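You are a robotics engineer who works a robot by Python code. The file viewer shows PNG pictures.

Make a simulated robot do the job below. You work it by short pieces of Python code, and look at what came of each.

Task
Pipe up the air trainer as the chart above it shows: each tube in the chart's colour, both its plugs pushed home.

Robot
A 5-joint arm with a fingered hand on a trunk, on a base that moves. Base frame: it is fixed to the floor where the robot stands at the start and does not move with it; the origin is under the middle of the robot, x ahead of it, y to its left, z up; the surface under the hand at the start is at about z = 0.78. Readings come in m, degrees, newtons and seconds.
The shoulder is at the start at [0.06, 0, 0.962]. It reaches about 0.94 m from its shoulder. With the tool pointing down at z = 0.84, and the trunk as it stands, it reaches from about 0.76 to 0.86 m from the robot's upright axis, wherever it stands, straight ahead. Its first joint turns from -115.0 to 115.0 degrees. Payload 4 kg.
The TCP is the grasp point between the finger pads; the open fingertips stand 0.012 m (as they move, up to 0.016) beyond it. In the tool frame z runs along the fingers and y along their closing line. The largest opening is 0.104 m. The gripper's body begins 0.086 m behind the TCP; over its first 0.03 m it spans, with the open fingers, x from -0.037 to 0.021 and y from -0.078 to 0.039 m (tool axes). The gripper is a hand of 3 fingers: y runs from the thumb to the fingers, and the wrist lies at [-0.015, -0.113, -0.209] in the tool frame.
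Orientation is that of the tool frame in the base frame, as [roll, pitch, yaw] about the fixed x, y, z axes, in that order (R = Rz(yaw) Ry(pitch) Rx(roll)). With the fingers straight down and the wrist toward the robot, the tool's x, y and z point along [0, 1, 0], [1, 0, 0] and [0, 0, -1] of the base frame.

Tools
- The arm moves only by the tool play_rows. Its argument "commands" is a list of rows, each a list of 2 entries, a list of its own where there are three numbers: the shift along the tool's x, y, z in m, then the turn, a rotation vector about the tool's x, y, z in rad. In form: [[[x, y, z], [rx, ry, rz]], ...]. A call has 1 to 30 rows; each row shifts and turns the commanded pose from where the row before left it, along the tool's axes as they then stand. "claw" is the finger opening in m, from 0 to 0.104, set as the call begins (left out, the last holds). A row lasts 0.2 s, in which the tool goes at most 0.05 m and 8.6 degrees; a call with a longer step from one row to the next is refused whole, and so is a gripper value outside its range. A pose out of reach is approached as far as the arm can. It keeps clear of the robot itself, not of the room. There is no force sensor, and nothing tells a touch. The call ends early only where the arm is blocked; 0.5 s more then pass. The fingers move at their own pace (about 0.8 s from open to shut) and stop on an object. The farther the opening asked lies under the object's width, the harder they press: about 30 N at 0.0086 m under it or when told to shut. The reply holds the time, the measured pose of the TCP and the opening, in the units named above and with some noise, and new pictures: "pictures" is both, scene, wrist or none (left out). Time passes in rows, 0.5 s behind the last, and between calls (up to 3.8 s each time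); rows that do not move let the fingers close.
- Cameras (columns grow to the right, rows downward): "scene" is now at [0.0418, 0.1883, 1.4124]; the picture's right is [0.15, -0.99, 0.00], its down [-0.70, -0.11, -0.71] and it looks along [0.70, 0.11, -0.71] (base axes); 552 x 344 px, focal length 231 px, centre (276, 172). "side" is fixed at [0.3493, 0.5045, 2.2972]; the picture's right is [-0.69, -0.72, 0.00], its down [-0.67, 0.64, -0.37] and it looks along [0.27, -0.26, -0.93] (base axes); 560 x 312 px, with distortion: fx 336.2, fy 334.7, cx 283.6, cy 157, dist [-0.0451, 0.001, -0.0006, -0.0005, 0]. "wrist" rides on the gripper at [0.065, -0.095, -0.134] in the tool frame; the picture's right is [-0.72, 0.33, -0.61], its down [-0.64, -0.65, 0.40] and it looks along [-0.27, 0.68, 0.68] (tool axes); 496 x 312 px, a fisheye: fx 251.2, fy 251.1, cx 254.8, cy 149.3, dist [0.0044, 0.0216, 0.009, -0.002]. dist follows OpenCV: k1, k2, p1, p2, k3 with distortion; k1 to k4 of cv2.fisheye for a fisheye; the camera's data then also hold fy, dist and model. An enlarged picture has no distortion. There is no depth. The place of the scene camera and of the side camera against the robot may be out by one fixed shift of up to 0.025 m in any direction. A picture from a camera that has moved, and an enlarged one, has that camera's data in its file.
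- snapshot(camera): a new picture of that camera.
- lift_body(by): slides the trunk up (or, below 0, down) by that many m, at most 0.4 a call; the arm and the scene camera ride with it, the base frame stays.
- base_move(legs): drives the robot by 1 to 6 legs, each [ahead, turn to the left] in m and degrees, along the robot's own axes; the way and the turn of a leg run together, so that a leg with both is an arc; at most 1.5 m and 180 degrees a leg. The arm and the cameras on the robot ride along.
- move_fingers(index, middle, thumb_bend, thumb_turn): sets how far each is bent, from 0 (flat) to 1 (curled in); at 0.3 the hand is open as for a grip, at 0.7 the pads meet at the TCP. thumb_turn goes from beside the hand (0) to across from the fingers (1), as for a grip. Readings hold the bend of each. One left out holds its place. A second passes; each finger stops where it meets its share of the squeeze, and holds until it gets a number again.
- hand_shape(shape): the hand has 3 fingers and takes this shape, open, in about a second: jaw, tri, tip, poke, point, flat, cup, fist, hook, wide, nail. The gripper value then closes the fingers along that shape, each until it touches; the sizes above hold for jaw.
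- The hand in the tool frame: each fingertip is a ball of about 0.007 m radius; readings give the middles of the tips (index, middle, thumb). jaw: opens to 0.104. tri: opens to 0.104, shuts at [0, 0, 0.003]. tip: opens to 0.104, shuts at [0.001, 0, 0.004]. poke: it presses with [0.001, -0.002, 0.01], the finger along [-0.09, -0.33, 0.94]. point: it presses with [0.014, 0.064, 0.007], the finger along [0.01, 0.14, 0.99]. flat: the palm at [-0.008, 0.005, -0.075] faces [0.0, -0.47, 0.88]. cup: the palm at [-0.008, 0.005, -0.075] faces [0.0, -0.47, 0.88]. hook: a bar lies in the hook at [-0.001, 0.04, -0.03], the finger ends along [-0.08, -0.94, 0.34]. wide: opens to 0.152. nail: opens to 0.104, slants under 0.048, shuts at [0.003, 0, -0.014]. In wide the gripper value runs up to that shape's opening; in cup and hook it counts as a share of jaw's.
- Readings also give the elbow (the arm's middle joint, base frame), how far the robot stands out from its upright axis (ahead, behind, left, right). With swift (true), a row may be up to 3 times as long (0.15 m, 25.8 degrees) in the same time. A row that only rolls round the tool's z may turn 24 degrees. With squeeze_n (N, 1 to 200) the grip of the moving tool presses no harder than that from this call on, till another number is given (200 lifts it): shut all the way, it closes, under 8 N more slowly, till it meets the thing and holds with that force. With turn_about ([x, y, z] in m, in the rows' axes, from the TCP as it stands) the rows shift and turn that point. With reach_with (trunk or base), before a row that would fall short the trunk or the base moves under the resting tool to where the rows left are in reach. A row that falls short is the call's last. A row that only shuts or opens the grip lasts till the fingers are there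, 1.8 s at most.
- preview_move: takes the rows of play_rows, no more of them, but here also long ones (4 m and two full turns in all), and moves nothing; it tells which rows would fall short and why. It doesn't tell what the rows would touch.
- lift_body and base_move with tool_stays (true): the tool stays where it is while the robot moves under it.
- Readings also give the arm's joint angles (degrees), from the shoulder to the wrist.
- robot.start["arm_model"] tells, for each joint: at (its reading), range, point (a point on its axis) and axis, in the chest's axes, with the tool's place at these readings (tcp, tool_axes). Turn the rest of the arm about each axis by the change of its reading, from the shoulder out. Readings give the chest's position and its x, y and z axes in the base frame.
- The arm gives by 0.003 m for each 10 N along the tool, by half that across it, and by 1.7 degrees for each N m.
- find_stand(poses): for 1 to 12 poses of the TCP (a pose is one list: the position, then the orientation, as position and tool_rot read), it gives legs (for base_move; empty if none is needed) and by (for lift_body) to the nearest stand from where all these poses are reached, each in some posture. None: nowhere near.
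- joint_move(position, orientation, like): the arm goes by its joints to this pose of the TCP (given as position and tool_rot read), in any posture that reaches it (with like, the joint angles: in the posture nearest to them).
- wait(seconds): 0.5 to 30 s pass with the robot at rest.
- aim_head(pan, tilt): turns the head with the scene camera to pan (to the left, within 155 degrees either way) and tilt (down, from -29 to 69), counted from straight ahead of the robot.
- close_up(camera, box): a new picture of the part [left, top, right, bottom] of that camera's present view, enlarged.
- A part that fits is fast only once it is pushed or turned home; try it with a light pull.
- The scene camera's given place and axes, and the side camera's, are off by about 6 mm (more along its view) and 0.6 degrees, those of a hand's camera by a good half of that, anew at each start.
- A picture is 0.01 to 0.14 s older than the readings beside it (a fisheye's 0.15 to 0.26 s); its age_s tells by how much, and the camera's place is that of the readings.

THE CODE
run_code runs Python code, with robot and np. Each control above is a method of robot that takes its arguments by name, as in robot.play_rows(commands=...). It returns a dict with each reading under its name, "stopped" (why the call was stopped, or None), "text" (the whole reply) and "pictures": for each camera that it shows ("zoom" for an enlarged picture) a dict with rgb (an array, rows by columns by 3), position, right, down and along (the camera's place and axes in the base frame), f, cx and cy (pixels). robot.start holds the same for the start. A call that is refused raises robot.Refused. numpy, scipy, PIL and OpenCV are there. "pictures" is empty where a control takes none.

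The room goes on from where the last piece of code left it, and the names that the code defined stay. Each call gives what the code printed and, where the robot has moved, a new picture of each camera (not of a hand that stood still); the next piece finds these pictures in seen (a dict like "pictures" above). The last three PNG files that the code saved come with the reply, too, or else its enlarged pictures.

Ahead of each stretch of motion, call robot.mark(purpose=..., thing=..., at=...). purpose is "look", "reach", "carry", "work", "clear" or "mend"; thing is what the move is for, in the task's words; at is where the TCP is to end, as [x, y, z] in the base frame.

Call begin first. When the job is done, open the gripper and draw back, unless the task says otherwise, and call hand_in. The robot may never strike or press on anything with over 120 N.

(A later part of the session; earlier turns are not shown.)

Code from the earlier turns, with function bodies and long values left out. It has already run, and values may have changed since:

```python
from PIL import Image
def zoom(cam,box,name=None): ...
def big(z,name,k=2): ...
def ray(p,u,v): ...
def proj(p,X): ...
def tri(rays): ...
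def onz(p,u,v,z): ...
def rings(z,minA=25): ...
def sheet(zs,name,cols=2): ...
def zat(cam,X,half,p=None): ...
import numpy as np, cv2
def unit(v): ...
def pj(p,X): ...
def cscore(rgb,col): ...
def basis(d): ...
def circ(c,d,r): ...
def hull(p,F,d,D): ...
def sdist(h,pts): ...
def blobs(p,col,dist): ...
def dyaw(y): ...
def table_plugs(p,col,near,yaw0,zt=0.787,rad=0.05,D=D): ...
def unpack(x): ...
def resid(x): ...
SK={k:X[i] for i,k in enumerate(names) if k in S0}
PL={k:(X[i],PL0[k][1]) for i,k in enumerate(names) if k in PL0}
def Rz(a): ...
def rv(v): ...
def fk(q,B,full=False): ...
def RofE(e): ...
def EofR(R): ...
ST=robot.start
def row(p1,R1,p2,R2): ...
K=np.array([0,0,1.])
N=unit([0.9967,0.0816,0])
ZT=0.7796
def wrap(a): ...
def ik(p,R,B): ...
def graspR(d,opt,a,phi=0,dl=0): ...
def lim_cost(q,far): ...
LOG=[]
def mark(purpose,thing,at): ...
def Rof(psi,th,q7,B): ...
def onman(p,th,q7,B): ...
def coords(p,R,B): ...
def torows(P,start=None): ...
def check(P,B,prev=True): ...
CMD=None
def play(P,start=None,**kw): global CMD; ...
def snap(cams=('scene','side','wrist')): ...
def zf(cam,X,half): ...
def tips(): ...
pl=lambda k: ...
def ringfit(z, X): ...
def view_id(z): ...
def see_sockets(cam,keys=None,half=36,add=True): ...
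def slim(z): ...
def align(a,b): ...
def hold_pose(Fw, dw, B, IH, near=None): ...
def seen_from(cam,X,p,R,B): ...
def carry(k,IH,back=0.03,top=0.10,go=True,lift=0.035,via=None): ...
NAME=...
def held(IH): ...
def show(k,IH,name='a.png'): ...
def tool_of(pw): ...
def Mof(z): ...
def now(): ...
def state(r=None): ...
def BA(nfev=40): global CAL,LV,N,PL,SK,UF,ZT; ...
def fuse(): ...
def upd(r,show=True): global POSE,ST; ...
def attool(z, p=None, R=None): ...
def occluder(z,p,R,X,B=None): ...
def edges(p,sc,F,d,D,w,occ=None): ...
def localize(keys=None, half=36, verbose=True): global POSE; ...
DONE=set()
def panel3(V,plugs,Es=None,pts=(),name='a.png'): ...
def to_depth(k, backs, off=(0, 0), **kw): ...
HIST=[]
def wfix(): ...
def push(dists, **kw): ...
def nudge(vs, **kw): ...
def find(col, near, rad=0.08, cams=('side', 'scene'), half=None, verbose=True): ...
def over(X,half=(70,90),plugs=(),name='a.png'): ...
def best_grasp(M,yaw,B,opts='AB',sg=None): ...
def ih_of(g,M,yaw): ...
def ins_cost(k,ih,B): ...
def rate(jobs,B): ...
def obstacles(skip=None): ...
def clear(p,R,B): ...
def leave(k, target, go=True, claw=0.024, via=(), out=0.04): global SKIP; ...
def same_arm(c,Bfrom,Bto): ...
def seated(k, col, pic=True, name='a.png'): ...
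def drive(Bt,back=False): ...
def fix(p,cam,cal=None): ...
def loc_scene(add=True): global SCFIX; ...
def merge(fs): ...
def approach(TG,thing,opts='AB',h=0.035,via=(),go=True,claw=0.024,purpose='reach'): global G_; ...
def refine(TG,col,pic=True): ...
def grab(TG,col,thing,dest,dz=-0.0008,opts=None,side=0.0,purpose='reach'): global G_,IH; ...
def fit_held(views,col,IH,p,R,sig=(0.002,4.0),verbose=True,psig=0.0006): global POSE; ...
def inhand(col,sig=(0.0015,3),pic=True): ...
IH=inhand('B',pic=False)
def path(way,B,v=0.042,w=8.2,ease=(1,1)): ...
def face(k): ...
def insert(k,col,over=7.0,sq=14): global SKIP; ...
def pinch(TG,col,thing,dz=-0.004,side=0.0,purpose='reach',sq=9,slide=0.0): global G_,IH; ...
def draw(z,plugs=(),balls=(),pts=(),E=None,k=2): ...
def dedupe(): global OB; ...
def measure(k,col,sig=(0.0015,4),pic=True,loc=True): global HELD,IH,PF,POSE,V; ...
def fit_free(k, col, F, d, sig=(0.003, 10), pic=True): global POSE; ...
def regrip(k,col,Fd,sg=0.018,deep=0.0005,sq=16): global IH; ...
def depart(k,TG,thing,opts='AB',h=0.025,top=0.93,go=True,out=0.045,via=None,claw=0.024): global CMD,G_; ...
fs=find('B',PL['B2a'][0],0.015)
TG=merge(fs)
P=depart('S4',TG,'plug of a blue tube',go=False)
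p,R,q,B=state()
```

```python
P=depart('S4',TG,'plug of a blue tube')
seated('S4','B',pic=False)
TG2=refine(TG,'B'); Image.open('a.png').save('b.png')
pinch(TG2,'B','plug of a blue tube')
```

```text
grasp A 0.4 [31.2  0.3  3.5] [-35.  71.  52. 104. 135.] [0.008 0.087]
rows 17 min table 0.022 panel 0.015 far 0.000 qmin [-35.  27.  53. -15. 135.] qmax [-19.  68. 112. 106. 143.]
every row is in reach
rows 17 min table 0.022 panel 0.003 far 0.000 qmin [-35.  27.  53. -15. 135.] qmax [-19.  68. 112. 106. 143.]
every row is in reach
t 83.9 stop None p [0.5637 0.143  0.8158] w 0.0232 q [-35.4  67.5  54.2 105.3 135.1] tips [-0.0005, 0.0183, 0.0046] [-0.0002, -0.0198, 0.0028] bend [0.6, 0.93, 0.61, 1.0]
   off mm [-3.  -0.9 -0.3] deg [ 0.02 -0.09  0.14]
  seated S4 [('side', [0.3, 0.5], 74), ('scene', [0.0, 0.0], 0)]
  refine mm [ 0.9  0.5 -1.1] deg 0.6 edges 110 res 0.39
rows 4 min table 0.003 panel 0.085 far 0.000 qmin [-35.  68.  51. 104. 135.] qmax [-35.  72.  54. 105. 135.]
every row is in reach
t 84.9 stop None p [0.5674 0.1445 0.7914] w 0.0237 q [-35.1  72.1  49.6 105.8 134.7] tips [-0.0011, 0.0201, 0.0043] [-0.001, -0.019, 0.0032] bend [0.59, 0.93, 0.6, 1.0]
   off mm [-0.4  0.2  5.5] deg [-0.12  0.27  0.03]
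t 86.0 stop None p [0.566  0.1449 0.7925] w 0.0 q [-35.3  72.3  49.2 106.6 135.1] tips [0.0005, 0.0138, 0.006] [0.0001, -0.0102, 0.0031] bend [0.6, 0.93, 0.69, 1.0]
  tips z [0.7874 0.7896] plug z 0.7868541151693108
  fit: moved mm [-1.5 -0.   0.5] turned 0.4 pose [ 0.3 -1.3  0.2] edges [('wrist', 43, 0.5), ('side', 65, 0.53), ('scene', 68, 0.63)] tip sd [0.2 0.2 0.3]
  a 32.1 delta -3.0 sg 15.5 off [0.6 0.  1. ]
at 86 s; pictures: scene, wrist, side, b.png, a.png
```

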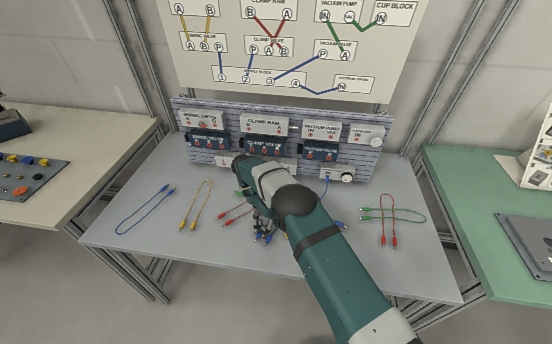

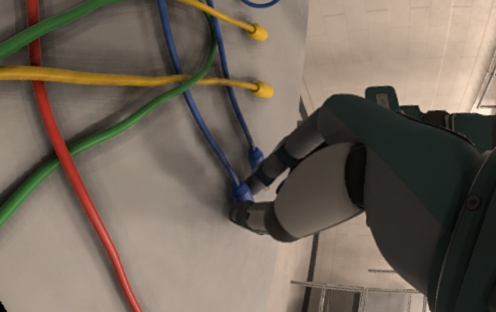

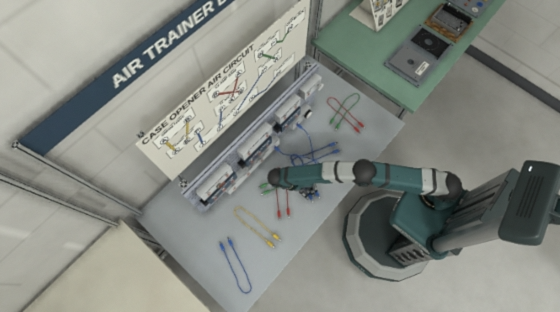

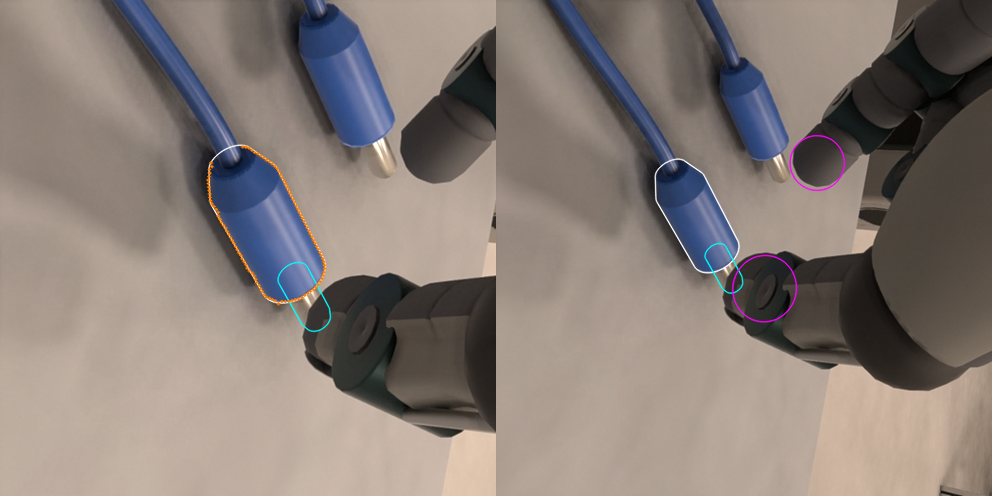

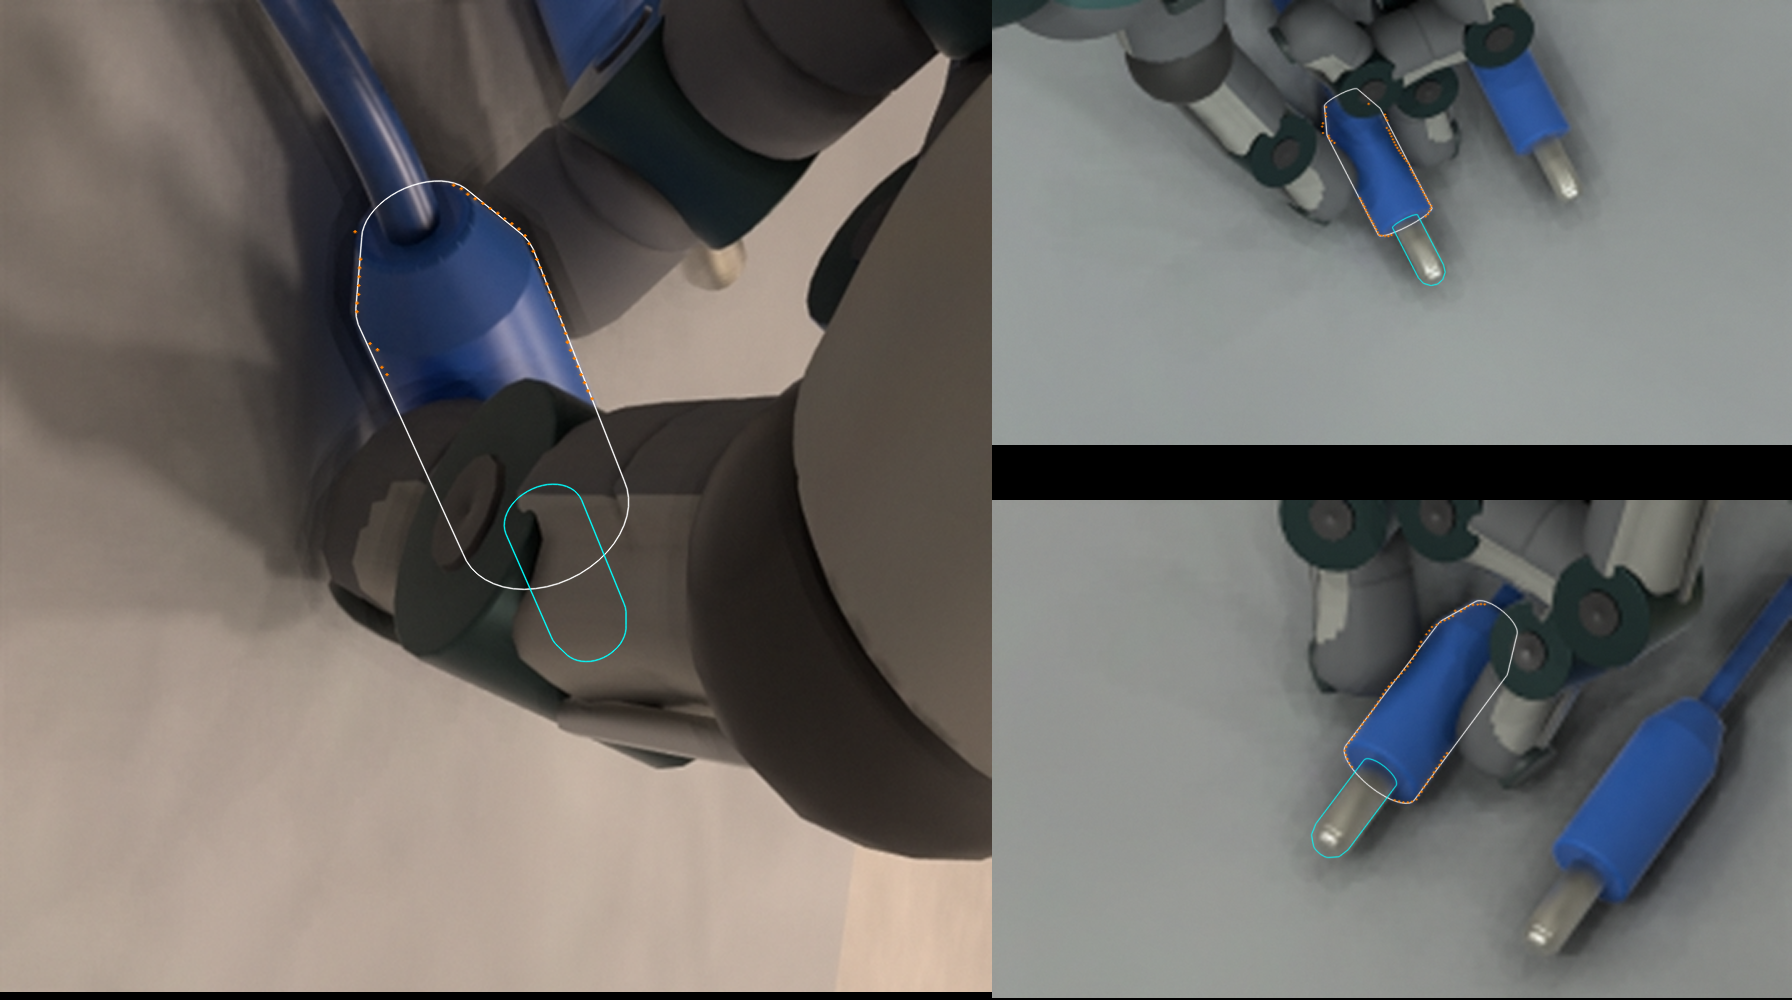

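```python
def carry(k,back=0.023,top=0.12,go=True,via=None,verbose=False,fr=0.55):
    p,R,q,B=state(); st=CMD; c0=coords(*st,B)
    c3=coords(*hold_pose(SK[k]-N*back,N,B,IH),B); c2=coords(*hold_pose(SK[k]-N*(back+0.035)+K*0.008,N,B,IH),B)
    P0=[(st[0]+K*h,onman(st[0]+K*h,c0[3],c0[4],B)) for h in(0.009,0.02)]; ca=c0+[0,0,0.02,0,0]
    c1=c0+[0,0,0.055,0,0]; c1[3:]=c0[3:]*.95+c2[3:]*.05
    mid=(c1+c2)/2; mid[2]=max(c0[2]+top,mid[2]); mid[3:]=c1[3:]*(1-fr)+c2[3:]*fr
    P=P0+path([ca,c1]+(via if via is not None else [mid])+[c2,c3],B)
    ok=check(P,B)
    if verbose:
        for p_,R_ in P[::2]: print(p_,np.degrees(clear(p_,R_,B)[2]).round(0),np.round(clear(p_,R_,B)[:2],3),(R_@IH[1]).round(2))
    if ok and go:
        mark('carry','plug to socket '+NAME[k],hold_pose(SK[k],N,B,IH)[0]); play(P,start=st)
    return P
P=carry('S3',verbose=True)
measure('S3','B',sig=(0.002,6))
```

```text
rows 32 min table 0.012 panel 0.034 far 0.000 qmin [-35.  45.  50.  26. -80.] qmax [-30.  71.  81. 106. 135.]
every row is in reach
[0.5677 0.1444 0.7949] [-35.  71.  50. 106. 135.] [0.012 0.085] [-0.95  0.32 -0.01]
[0.5677 0.1444 0.8199] [-35.  67.  53. 105. 131.] [0.038 0.087] [-0.96  0.28  0.01]
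[0.5687 0.1446 0.8506] [-34.  61.  60. 100. 116.] [0.064 0.093] [-0.99  0.09  0.09]
[0.5754 0.1461 0.8671] [-33.  57.  63.  95. 100.] [0.075 0.099] [-0.98 -0.13  0.12]
[0.5873 0.1488 0.8806] [-32.  55.  64.  91.  84.] [0.084 0.095] [-0.93 -0.36  0.09]
[0.6027 0.1523 0.891 ] [-31.  54.  62.  87.  68.] [0.092 0.088] [-0.82 -0.57  0.01]
[0.62   0.1562 0.8985] [-30.  54.  60.  84.  52.] [0.099 0.081] [-0.65 -0.75 -0.09]
[0.6376 0.1602 0.9033] [-30.  55.  58.  80.  36.] [0.104 0.075] [-0.44 -0.87 -0.21]
[0.6541 0.164  0.9056] [-30.  55.  57.  76.  21.] [0.108 0.073] [-0.18 -0.93 -0.31]
[0.6679 0.1671 0.9055] [-30.  54.  57.  71.   6.] [0.111 0.077] [ 0.09 -0.92 -0.38]
[0.6774 0.1697 0.9026] [-31.  52.  61.  64.  -9.] [0.111 0.079] [ 0.35 -0.84 -0.4 ]
[0.6855 0.1721 0.8975] [-31.  49.  67.  55. -23.] [0.108 0.086] [ 0.6  -0.7  -0.39]
[0.694  0.1746 0.8906] [-32.  47.  72.  46. -38.] [0.102 0.097] [ 0.8  -0.51 -0.32]
[0.7054 0.1776 0.8814] [-32.  45.  78.  37. -53.] [0.093 0.104] [ 0.93 -0.29 -0.21]
[0.7254 0.1818 0.868 ] [-32.  46.  81.  28. -68.] [0.078 0.085] [ 1.   -0.06 -0.07]
[0.7769 0.189  0.848 ] [-31.  54.  70.  29. -79.] [0.056 0.049] [1.   0.08 0.  ]
t 93.7 stop None p [0.7921 0.1918 0.8436] w 0.0 q [-30.1  56.6  64.9  31.8 -79.6] tips [0.0013, 0.0031, 0.005] [-0.0013, -0.0087, 0.0045] bend [0.69, 0.93, 0.7, 1.0]
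   off mm [ 0.8  1.7 -1.2] deg [-0.12  0.27 -0.1 ]
  localize [('SVA', 0.7), ('SVB', 0.7), ('CVA', 0.7), ('S3', 2.0)] shift mm [ 0.1 -1.8  0.8] deg [-0.02  0.03 -0.03] res [-0.4  0.1  0.2 -0.1  0.1  0.3 -0.1 -0.8]
  fit: moved mm [ 0.2 -4.2 -0.1] turned 0.8 pose [0. 0. 0.] edges [('wrist', 0, 0), ('side', 0, 0), ('scene', 0, 0)] tip sd [2.1 3.3 3.6]
  a 32.0 delta -3.8 sg 14.8 off [0.6 0.4 1. ]
  PLUG NOT SEEN IN THE HAND
  tip off [-7.2 -0.3 -0.6] face off [-22.2  -0.2  -0.5] dir deg [-0.1 -0.3]
at 96 s; pictures: scene, wrist, side, a.png
```

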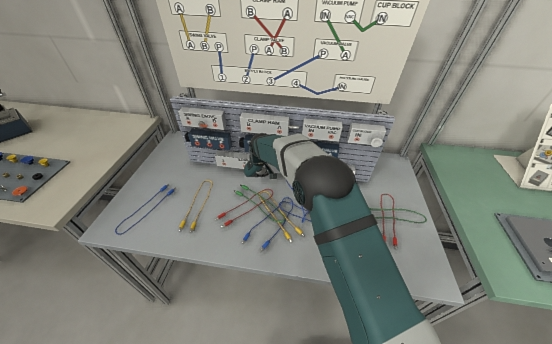

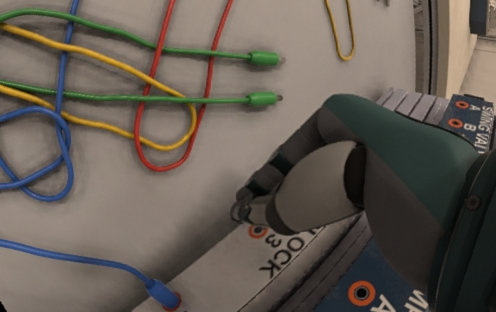

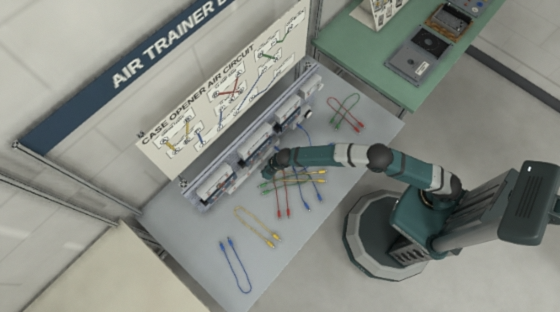

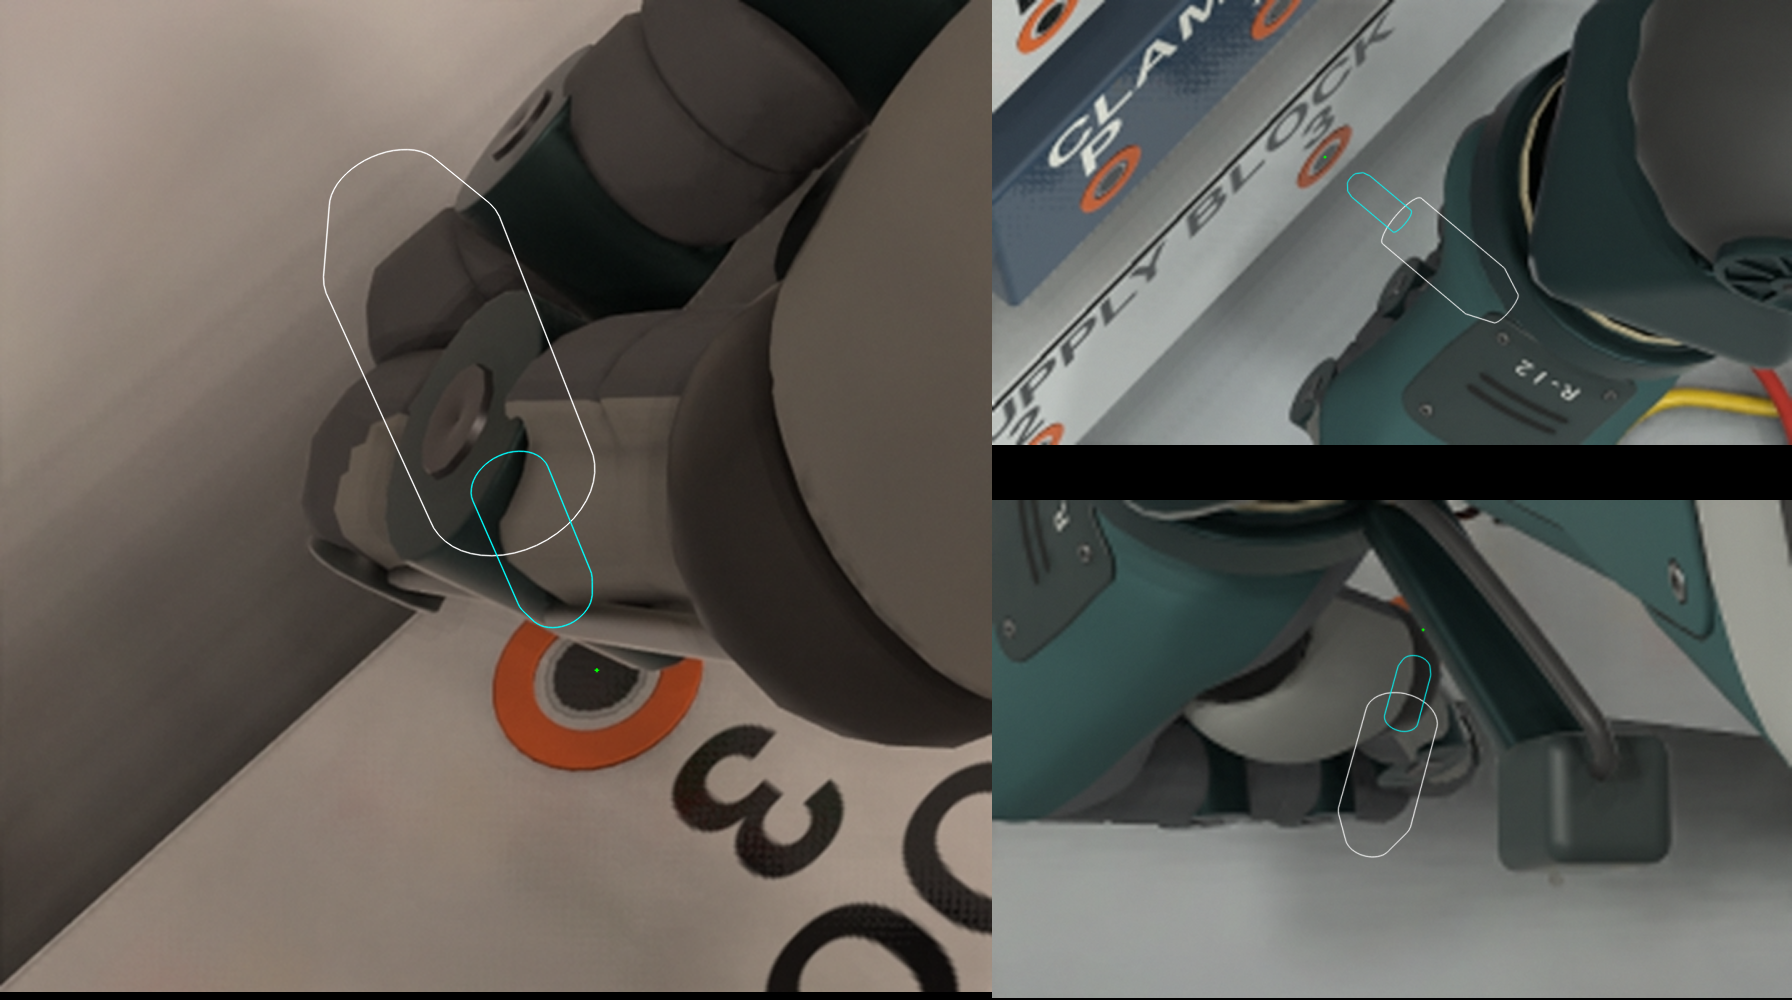

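```python
snap(); fs=find('B',PL['B2a'][0],0.07)
sheet([draw(zf('side',np.array([0.64,0.12,0.787]),55)),draw(zf('scene',np.array([0.64,0.12,0.787]),60))],'a.png',1)
for L in LOG:
    t=np.array(L['fingertips']); 
    if abs(t[0,1]-t[2,1])<0.03: print(L['clock'],'z %.4f'%L['position'][2],'w',L['grip_width'],'sep %.1f'%(np.linalg.norm(t[0]-t[2])*1000),(t[0]*1000),(t[2]*1000),(t[1]*1000),L['bend'])
```

```text
found B side [0.5334 0.1137 0.788 ] yaw 155.0 good edges 102
  found B side [0.5454 0.1852 0.788 ] yaw 167.7 good edges 101
  found B scene [0.5453 0.1847 0.788 ] yaw 167.7 good edges 101
  found B scene [0.5332 0.1131 0.788 ] yaw 154.8 good edges 99
6.3 z 0.7924 w 0.0033 sep 24.1 [ 0.7 10.7  4.5] [ -0.7 -13.3   3.4] [ -8.6  -4.1 -46.3] [0.64, 0.93, 0.67, 1.0]
10.2 z 0.8360 w 0.0 sep 27.2 [  5.1 -14.8  -3.9] [-6.9  9.6 -2.9] [ -8.5  -1.9 -51.5] [0.76, 0.96, 0.73, 1.0]
17.8 z 0.7926 w 0.0012 sep 21.4 [ 0.7 10.7  4.6] [  0.6 -10.7   3.4] [ -8.9  -2.2 -51.5] [0.64, 0.96, 0.69, 1.0]
18.8 z 0.8121 w 0.001 sep 23.0 [ 0.7 10.7  4.6] [  0.2 -12.3   4.3] [ -9.   -2.8 -56.2] [0.64, 0.99, 0.68, 1.0]
22.5 z 0.8415 w 0.0014 sep 22.2 [1.4 9.9 4.6] [  0.2 -12.3   4.3] [ -9.4  -1.7 -58.8] [0.65, 1.0, 0.69, 1.0]
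23.6 z 0.8433 w 0.0005 sep 23.7 [ 0.  11.4  5. ] [  0.2 -12.3   4.3] [ -9.6  -3.  -54.8] [0.64, 0.98, 0.69, 1.0]
25.1 z 0.8436 w 0.0022 sep 21.9 [ 0.6 11.2  4.8] [  0.8 -10.7   3.7] [ -9.1  -3.1 -56. ] [0.65, 0.99, 0.69, 1.0]
26.8 z 0.8446 w 0.001 sep 19.9 [6.2 9.5 6.3] [ 3.1 -9.8  2.6] [ -8.5  -2.  -58.2] [0.65, 1.0, 0.69, 1.0]
27.5 z 0.8457 w 0.0012 sep 19.2 [6.2 9.5 6.3] [ 4.3 -9.3  2.7] [ -8.5  -2.  -58.2] [0.65, 1.0, 0.69, 1.0]
28.4 z 0.8432 w 0.0007 sep 20.7 [ 4.6 10.4  5.6] [ 0.3 -9.7  3.2] [ -8.5  -2.  -58.2] [0.65, 1.0, 0.69, 1.0]
45.7 z 0.7920 w 0.0008 sep 24.2 [ 0.7 10.9  5.6] [  2.4 -13.2   3.9] [ -9.   -4.2 -47.2] [0.64, 0.93, 0.68, 1.0]
46.9 z 0.8133 w 0.0052 sep 22.6 [1.5 9.6 4.4] [  1.3 -13.    3.1] [ -8.5  -3.4 -55. ] [0.66, 0.98, 0.67, 1.0]
53.4 z 0.9102 w 0.0067 sep 22.6 [ 1.5 10.5  4.5] [  1.9 -12.    2.9] [ -7.9  -2.8 -54. ] [0.66, 0.98, 0.66, 1.0]
55.3 z 0.8415 w 0.0071 sep 23.5 [ 1.5 10.3  4.1] [  1.4 -13.2   3. ] [ -8.2  -3.5 -57.1] [0.66, 1.0, 0.66, 1.0]
56.2 z 0.8396 w 0.0077 sep 22.5 [ 1.5 10.3  4.1] [  0.6 -12.1   1.9] [ -8.   -2.7 -55.8] [0.66, 0.99, 0.66, 1.0]
57.4 z 0.8403 w 0.001 sep 13.7 [1.2 4.5 3.7] [ 0.9 -9.2  3.3] [ -9.2  -3.1 -51.2] [0.7, 0.96, 0.68, 1.0]
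59.1 z 0.8405 w 0.0 sep 12.1 [2.3 4.8 4.3] [-1.7 -6.5  2.8] [ -8.9  -3.1 -54.5] [0.69, 0.97, 0.7, 1.0]
64.6 z 0.7917 w 0.0061 sep 22.5 [ 1.  10.7  4.9] [  1.9 -11.7   2.9] [ -8.8  -2.9 -47.7] [0.66, 0.94, 0.67, 1.0]
67.8 z 0.8326 w 0.0049 sep 22.2 [ 1.  10.7  4.9] [  0.9 -11.4   2.8] [ -9.2  -3.  -56.2] [0.65, 0.99, 0.68, 1.0]
68.7 z 0.8402 w 0.0049 sep 22.2 [ 1.  10.7  4.9] [  0.9 -11.4   2.8] [ -9.2  -3.  -56.2] [0.65, 0.99, 0.68, 1.0]
69.9 z 0.8385 w 0.0049 sep 22.2 [ 1.  10.7  4.9] [  0.9 -11.4   2.8] [ -9.2  -3.  -56.2] [0.65, 0.99, 0.68, 1.0]
70.8 z 0.8392 w 0.005 sep 22.3 [ 1.  10.7  4.9] [  1.3 -11.6   3.5] [ -9.2  -3.  -56.2] [0.65, 0.99, 0.68, 1.0]
71.8 z 0.8384 w 0.0043 sep 20.3 [ 3.3 10.4  4.7] [ 0.7 -9.5  1.8] [ -8.5  -1.7 -58.8] [0.66, 1.0, 0.68, 1.0]
75.0 z 0.8343 w 0.0122 sep 22.3 [4.7 9.7 4. ] [  0.7 -12.2   2.5] [ -8.3  -4.3 -51.3] [0.68, 0.95, 0.65, 1.0]
76.6 z 0.8353 w 0.0114 sep 20.3 [1.1 8.1 3.1] [  0.7 -12.2   2.5] [ -8.3  -3.4 -57.2] [0.7, 1.0, 0.65, 1.0]
77.4 z 0.8356 w 0.0114 sep 19.5 [1.5 8.6 2.3] [  0.3 -10.9   1.9] [ -8.3  -3.4 -57.2] [0.7, 1.0, 0.65, 1.0]
77.8 z 0.8369 w 0.0114 sep 19.1 [1.  7.5 3.1] [  0.3 -11.6   2.2] [ -8.3  -3.4 -57.2] [0.7, 1.0, 0.65, 1.0]
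78.8 z 0.8366 w 0.0114 sep 20.1 [0.9 8.9 2.4] [  3.2 -11.1   2.5] [ -8.3  -3.4 -57.2] [0.69, 1.0, 0.65, 1.0]
86.0 z 0.7923 w 0.0 sep 24.2 [ 0.5 13.8  6. ] [  0.1 -10.2   3.1] [ -9.6  -4.1 -47.2] [0.6, 0.93, 0.69, 1.0]
92.6 z 0.8568 w 0.0 sep 12.1 [1.3 3.1 5. ] [-1.3 -8.7  4.5] [ -9.6  -4.1 -47.2] [0.69, 0.93, 0.7, 1.0]
93.7 z 0.8435 w 0.0 sep 12.1 [1.3 3.1 5. ] [-1.3 -8.7  4.5] [ -9.6  -4.1 -47.2] [0.69, 0.93, 0.7, 1.0]
at 98 s; pictures: a.png
```

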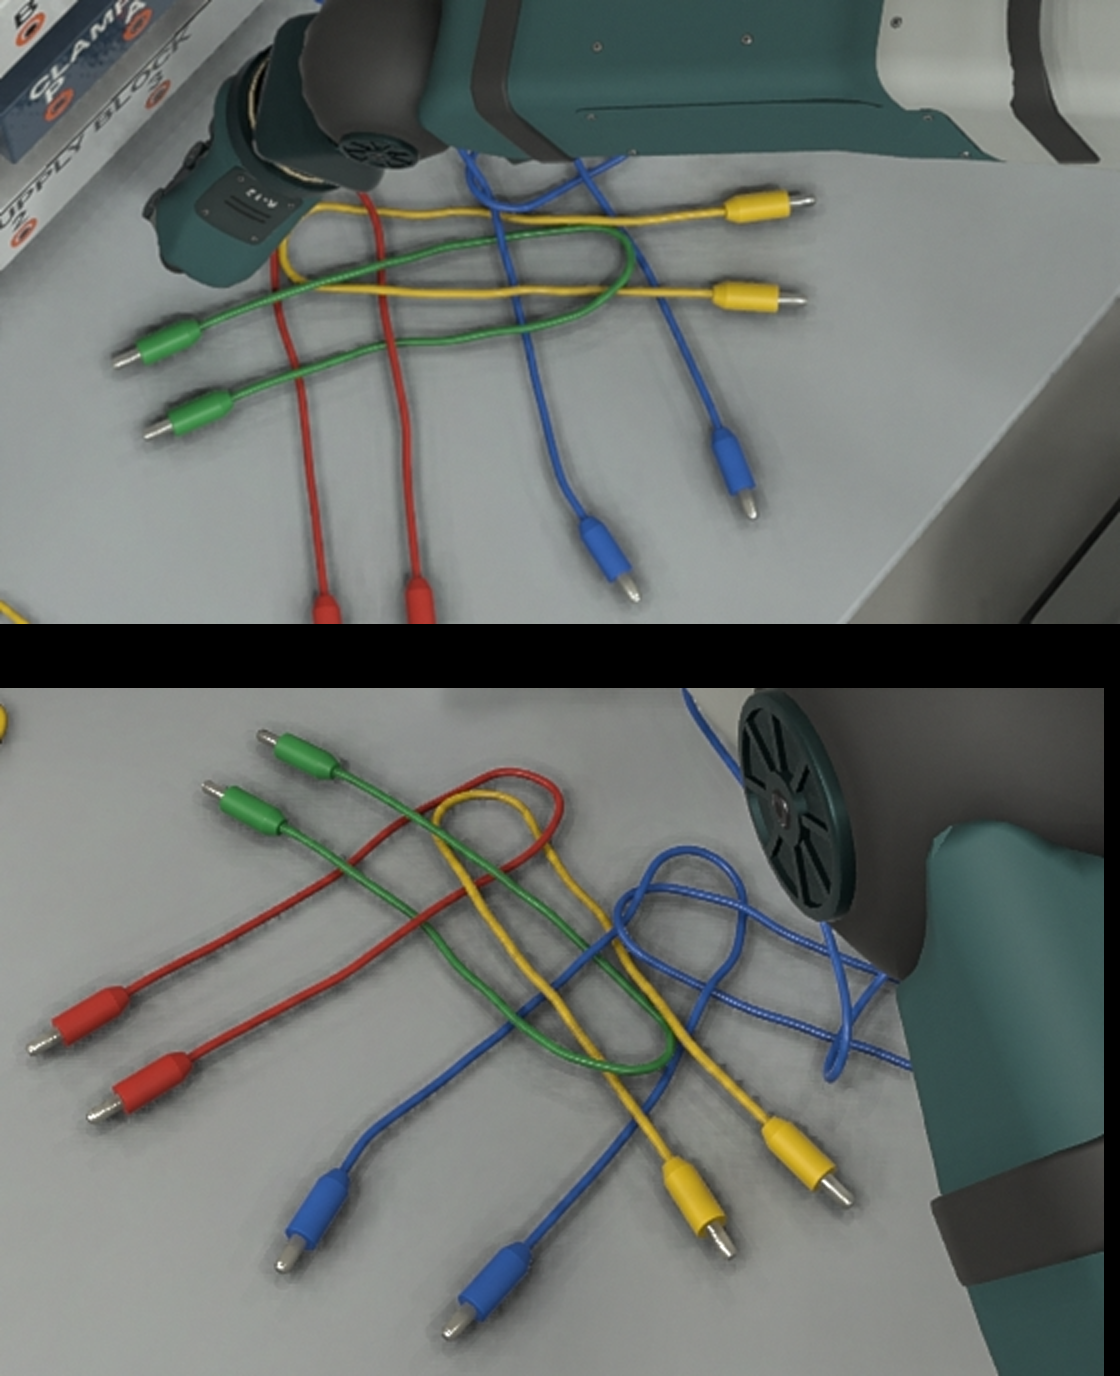

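```python
sheet([draw(zf('scene',np.array([0.68,0.13,0.787]),32)),draw(zf('side',np.array([0.67,0.13,0.787]),26))],'a.png',1)
big(zoom('wrist',[0,0,230,230]),'b.png')
p,R,q,B=state()
for t in (merge([fs[1],fs[2]]),merge([fs[0],fs[3]])):
    g=best_grasp(*t,B); print(t,g[:3],np.degrees(g[5]).round(0))
```

```text
(array([0.5453, 0.185 , 0.788 ]), np.float64(2.9267262147950492)) (np.float64(0.8765097666673506), 'A', array([31.6131,  0.1504,  1.7419])) [-40.  74.  45. 108. 134.]
(array([0.5333, 0.1134, 0.788 ]), np.float64(2.7036568763476807)) (np.float64(1.553066310259295), 'A', array([30.1826,  0.662 ,  7.9742])) [-35.  62.  71.  95. 136.]
at 98 s; pictures: a.png, b.png
```

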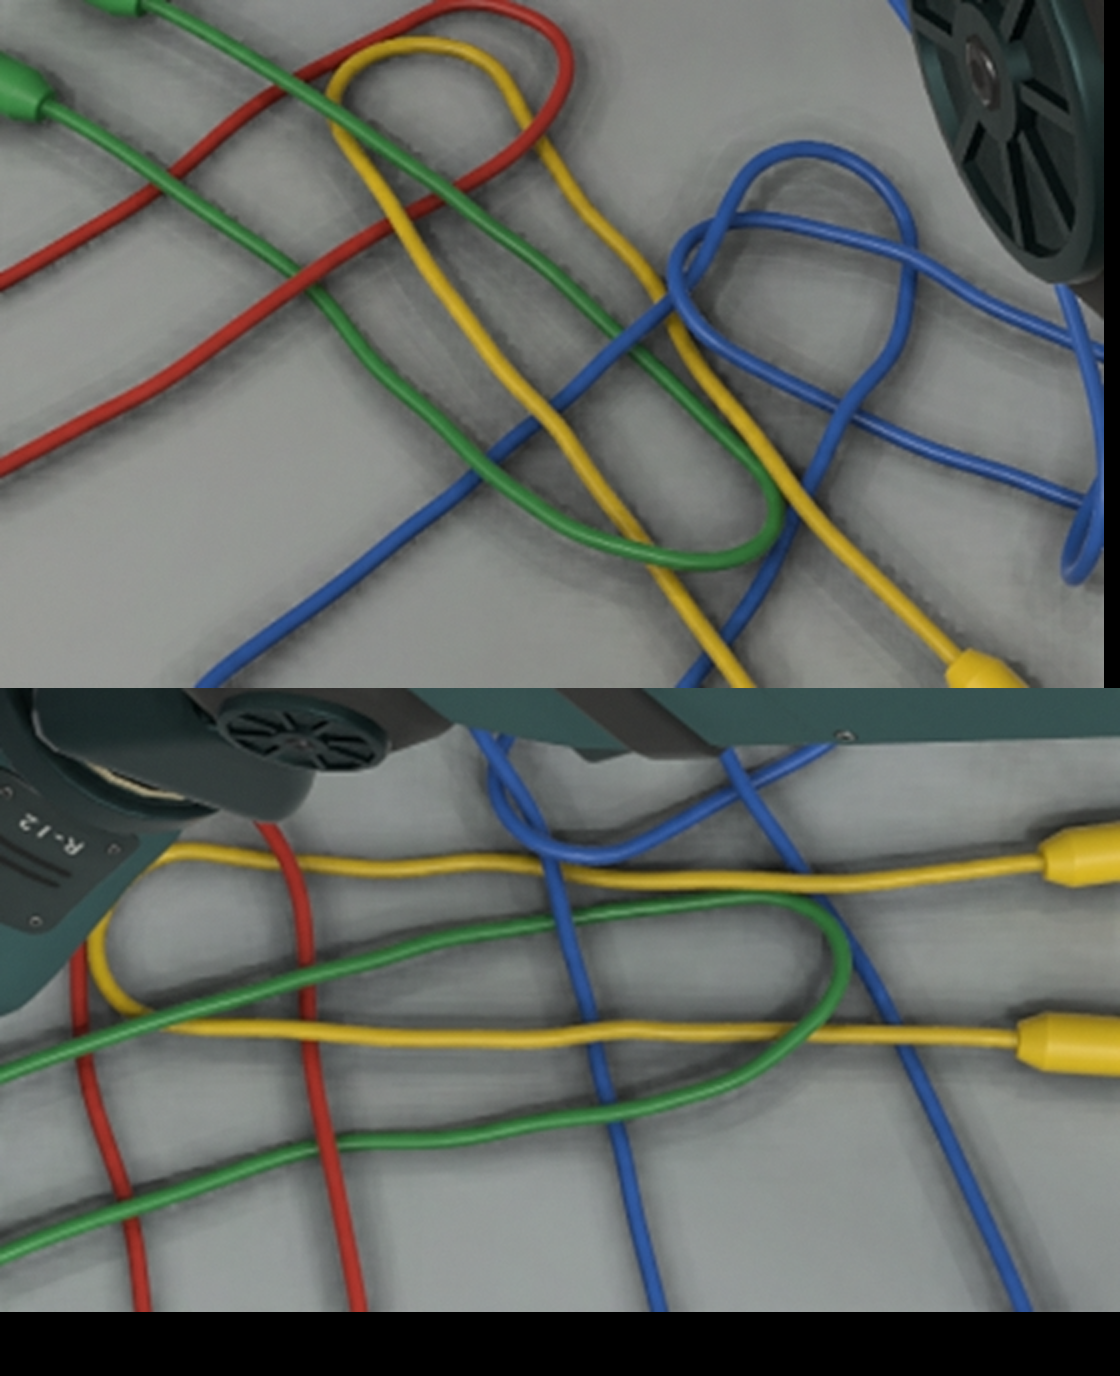

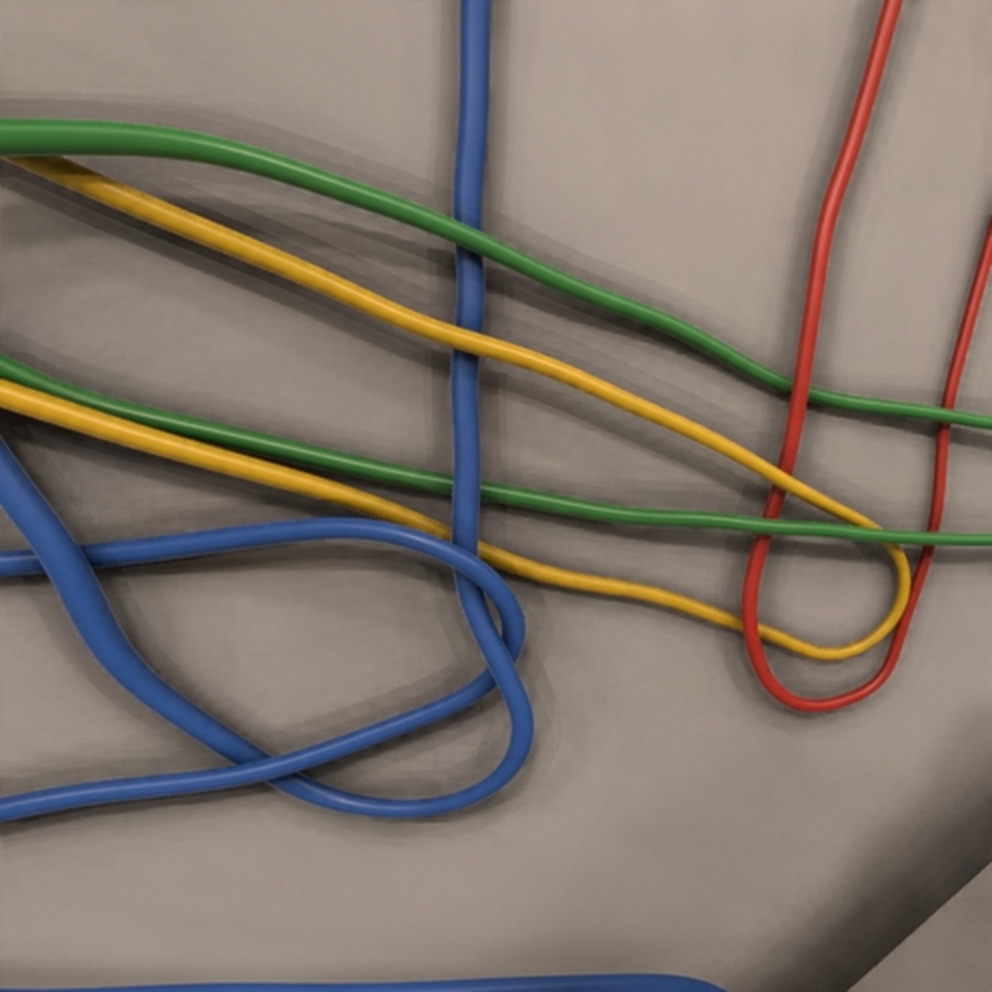

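```python
def sep(): t=np.array(ST['fingertips']); return np.linalg.norm(t[0]-t[2])*1000
def pinch(TG,col,thing,dest,dz=-0.0013,side=0.0,purpose='reach',sq=8,slide=0.0):
    global IH,G_,CMD
    p,R,q,B=state(); M,y=TG; d=dyaw(y); G_=best_grasp(M+K*dz+np.cross(K,d)*side,y,B,G_[1]); cg=coords(G_[3],G_[4],B)
    way=[cg+[0,0,0.012,0,0]] if not slide else [cg+np.r_[-d*slide+K*0.014,0,0],cg+np.r_[-d*slide*.8+K*0.005,0,0],cg+np.r_[-d*0.003+K*0.004,0,0]]
    P=path([coords(p,R,B)]+way+[cg],B,v=0.016)
    if not check(P,B): return
    mark(purpose,thing,G_[3]); play(P)
    upd(robot.play_rows(commands=[[[0,0,0],[0,0,0]]]*4,claw=0.0,squeeze_n=sq,pictures='none'))
    p,R,q,B=state(); tp=np.array(ST['fingertips']); ih=(R.T@(M+d*.015-p),R.T@d); mid=(tp[0]+tp[2])/2
    c=ih[0]+ih[1]*((mid-ih[0])@ih[1]); IH=(ih[0]+np.array([0,mid[1]-c[1],0]),ih[1]); wfix()
    IH=inhand(col,pic=False)
    mark('carry','plug to socket '+NAME[dest],SK[dest]-N*.018); st=CMD
    play([(st[0]+K*h,st[1]) for h in(0.002,0.0035,0.005,0.008,0.014,0.022)],start=st); wfix()
    print('  sep %.1f'%sep())
    if sep()<17: print('LOST'); return False
    IH=inhand(col); sheet(HIST[-2:],'b.png'); return True
TG=merge([fs[1],fs[2]])
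p,R,q,B=state(); c0=coords(p,R,B); g=best_grasp(*TG,B); cg=coords(g[3],g[4],B)
v1=c0*.85+cg*.15; v1[2]=0.865; v2=c0*.15+cg*.85; v2[2]=0.86
approach(TG,'plug of a blue tube that slipped',h=0.022,via=[v1,v2],purpose='mend')
TG2=refine(TG,'B')
pinch(TG2,'B','plug of a blue tube that slipped','S3',purpose='mend')
```

```text
grasp A 0.9 [31.6  0.2  1.7] [-40.  74.  45. 108. 134.] [0.008 0.106]
rows 29 min table 0.030 panel 0.038 far 0.000 qmin [-40.  56.  42.  33. -76.] qmax [-30.  72.  65. 109. 134.]
every row is in reach
t 104.2 stop None p [0.5464 0.1844 0.8111] w 0.0222 q [-39.9  72.   46.  109.1 134.5] tips [0.0005, 0.0191, 0.0044] [0.0008, -0.0198, 0.0032] bend [0.6, 0.93, 0.61, 1.0]
   off mm [-1.7  0.8 -2. ] deg [ 0.12 -0.15  0.19]
  refine mm [-0.   1.9 -0.5] deg 0.4 edges 88 res 0.21
rows 3 min table 0.006 panel 0.106 far 0.000 qmin [-40.  73.  44. 108. 134.] qmax [-40.  75.  45. 109. 134.]
every row is in reach
t 105.3 stop None p [0.5487 0.1855 0.7926] w 0.0227 q [-39.9  75.3  42.8 109.  134.4] tips [0.0005, 0.0191, 0.0044] [0.0008, -0.0198, 0.0032] bend [0.6, 0.93, 0.62, 1.0]
   off mm [0.8 0.  3.4] deg [ 0.1  -0.1  -0.02]
t 106.6 stop None p [0.5486 0.185  0.7928] w 0.0085 q [-39.9  75.4  42.7 109.3 134.5] tips [0.0011, 0.0121, 0.0034] [0.0004, -0.0104, 0.0027] bend [0.65, 0.95, 0.67, 1.0]
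  fit: moved mm [0.3 0.  0.1] turned 1.1 pose [ 0.8 -1.3 -0.1] edges [('wrist', 48, 0.68), ('side', 68, 0.56), ('scene', 71, 0.69)] tip sd [0.2 0.2 0.4]
  a 30.6 delta -0.9 sg 17.4 off [1.3 0.  2.3]
t 109.0 stop None p [0.5489 0.1852 0.8119] w 0.0072 q [-39.9  72.6  44.6 109.9 134.4] tips [0.0007, 0.0112, 0.004] [0.0009, -0.0116, 0.0031] bend [0.65, 0.99, 0.67, 1.0]
   off mm [ 0.9 -0.3  0.7] deg [ 0.14 -0.07  0.01]
  sep 22.8
  fit: moved mm [ 0.7 -0.8  0.1] turned 0.9 pose [ 0.7 -1.6  0. ] edges [('wrist', 47, 0.67), ('side', 73, 1.14), ('scene', 70, 0.68)] tip sd [0.2 0.2 0.4]
  a 29.7 delta -1.0 sg 16.6 off [1.3 0.2 2.2]
at 109 s; pictures: scene, wrist, side, a.png, b.png
```

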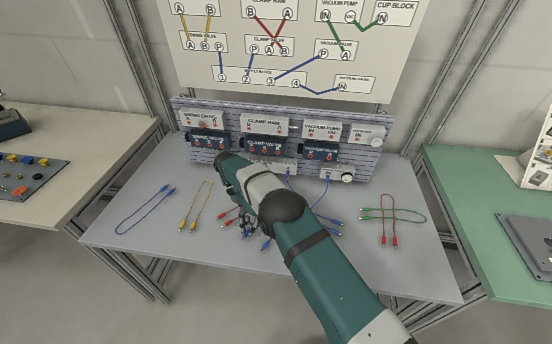

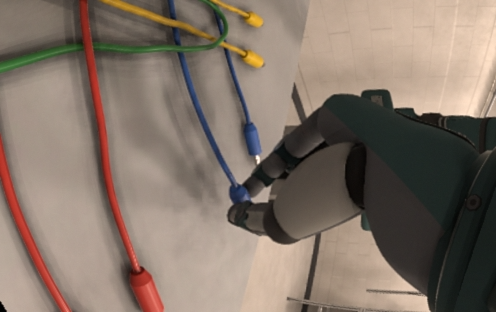

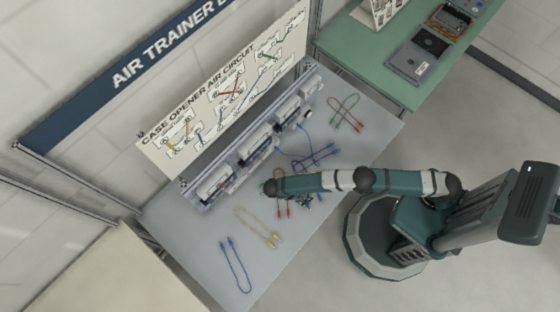

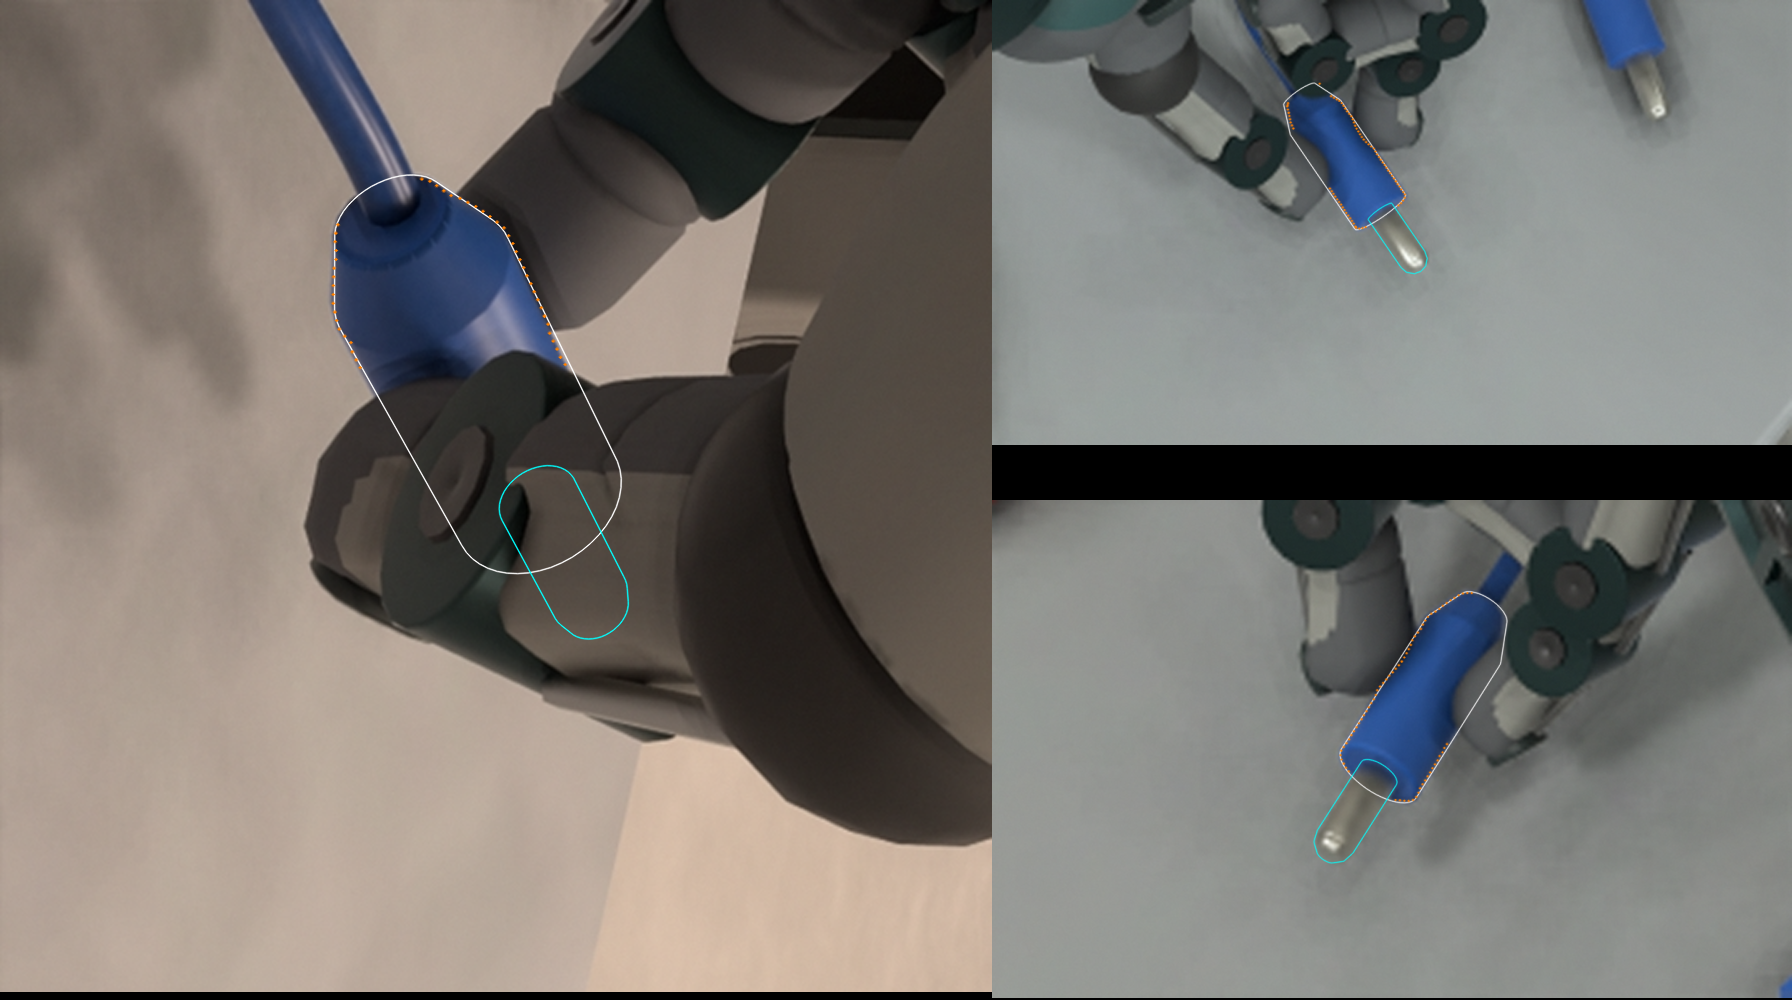

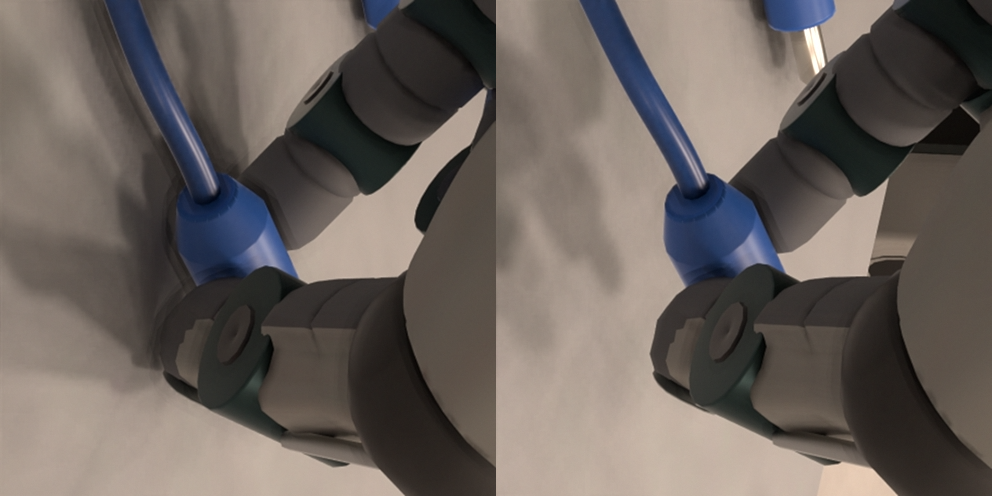

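```python
def quick(col,pic=True):
    global IH
    wfix(); snap(); p,R,q,B=state(); F,d=held(IH); z=attool(zf('wrist',F-d*.006,45))
    print('  sep %.1f'%sep())
    if sep()<17: print('LOST'); return False
    IH,Es=fit_held([z],col,IH,p,R,sig=(0.0015,8))
    if pic:
        X=F*[1,1,0]+[0,0,(F[2]+ZT)/2]
        sheet([HIST[-2],draw(z,plugs=[held(IH)],k=1)],'b.png'); sheet([draw(zf('side',X,75),k=1),draw(zf('scene',X,100),k=1)],'c.png')
    return True
def goto(way,**kw):
    p,R,q,B=state(); P=path([coords(p,R,B)]+[np.r_[w[:3],np.radians(w[3:])] for w in way],B,**{k:kw.pop(k) for k in('v','w') if k in kw})
    if check(P,B): play(P,**kw)
    return P
p,R,q,B=state(); print(np.degrees(coords(p,R,B)[3:]),np.degrees(coords(*hold_pose(SK['S3']-N*.023,N,B,IH),B)[3:]))
P=goto([[0.565,0.18,0.835,222,110],[0.625,0.175,0.865,192,30]],v=0.03)
quick('B')
```

```text
[227.1362 134.216 ] [153.4398 -76.6182]
rows 15 min table 0.034 panel 0.079 far 0.000 qmin [-39.  57.  46.  75.  30.] qmax [-32.  71.  60. 109. 130.]
every row is in reach
t 112.6 stop None p [0.6239 0.1777 0.8654] w 0.0089 q [-32.3  56.7  60.   75.2  30.5] tips [0.0007, 0.0112, 0.004] [0.0004, -0.0111, 0.0021] bend [0.66, 0.98, 0.66, 1.0]
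   off mm [-1.1  2.7  0.4] deg [ 0.02 -0.14 -0.15]
  sep 22.4
  fit: moved mm [-0.  0.  0.] turned 0.0 pose [0. 0. 0.] edges [('wrist', 0, 0)] tip sd [4.3 2.2 4.3]
  a 29.7 delta -1.0 sg 16.6 off [ 1.6 -0.   2.7]
at 113 s; pictures: scene, wrist, side, b.png, c.png
```

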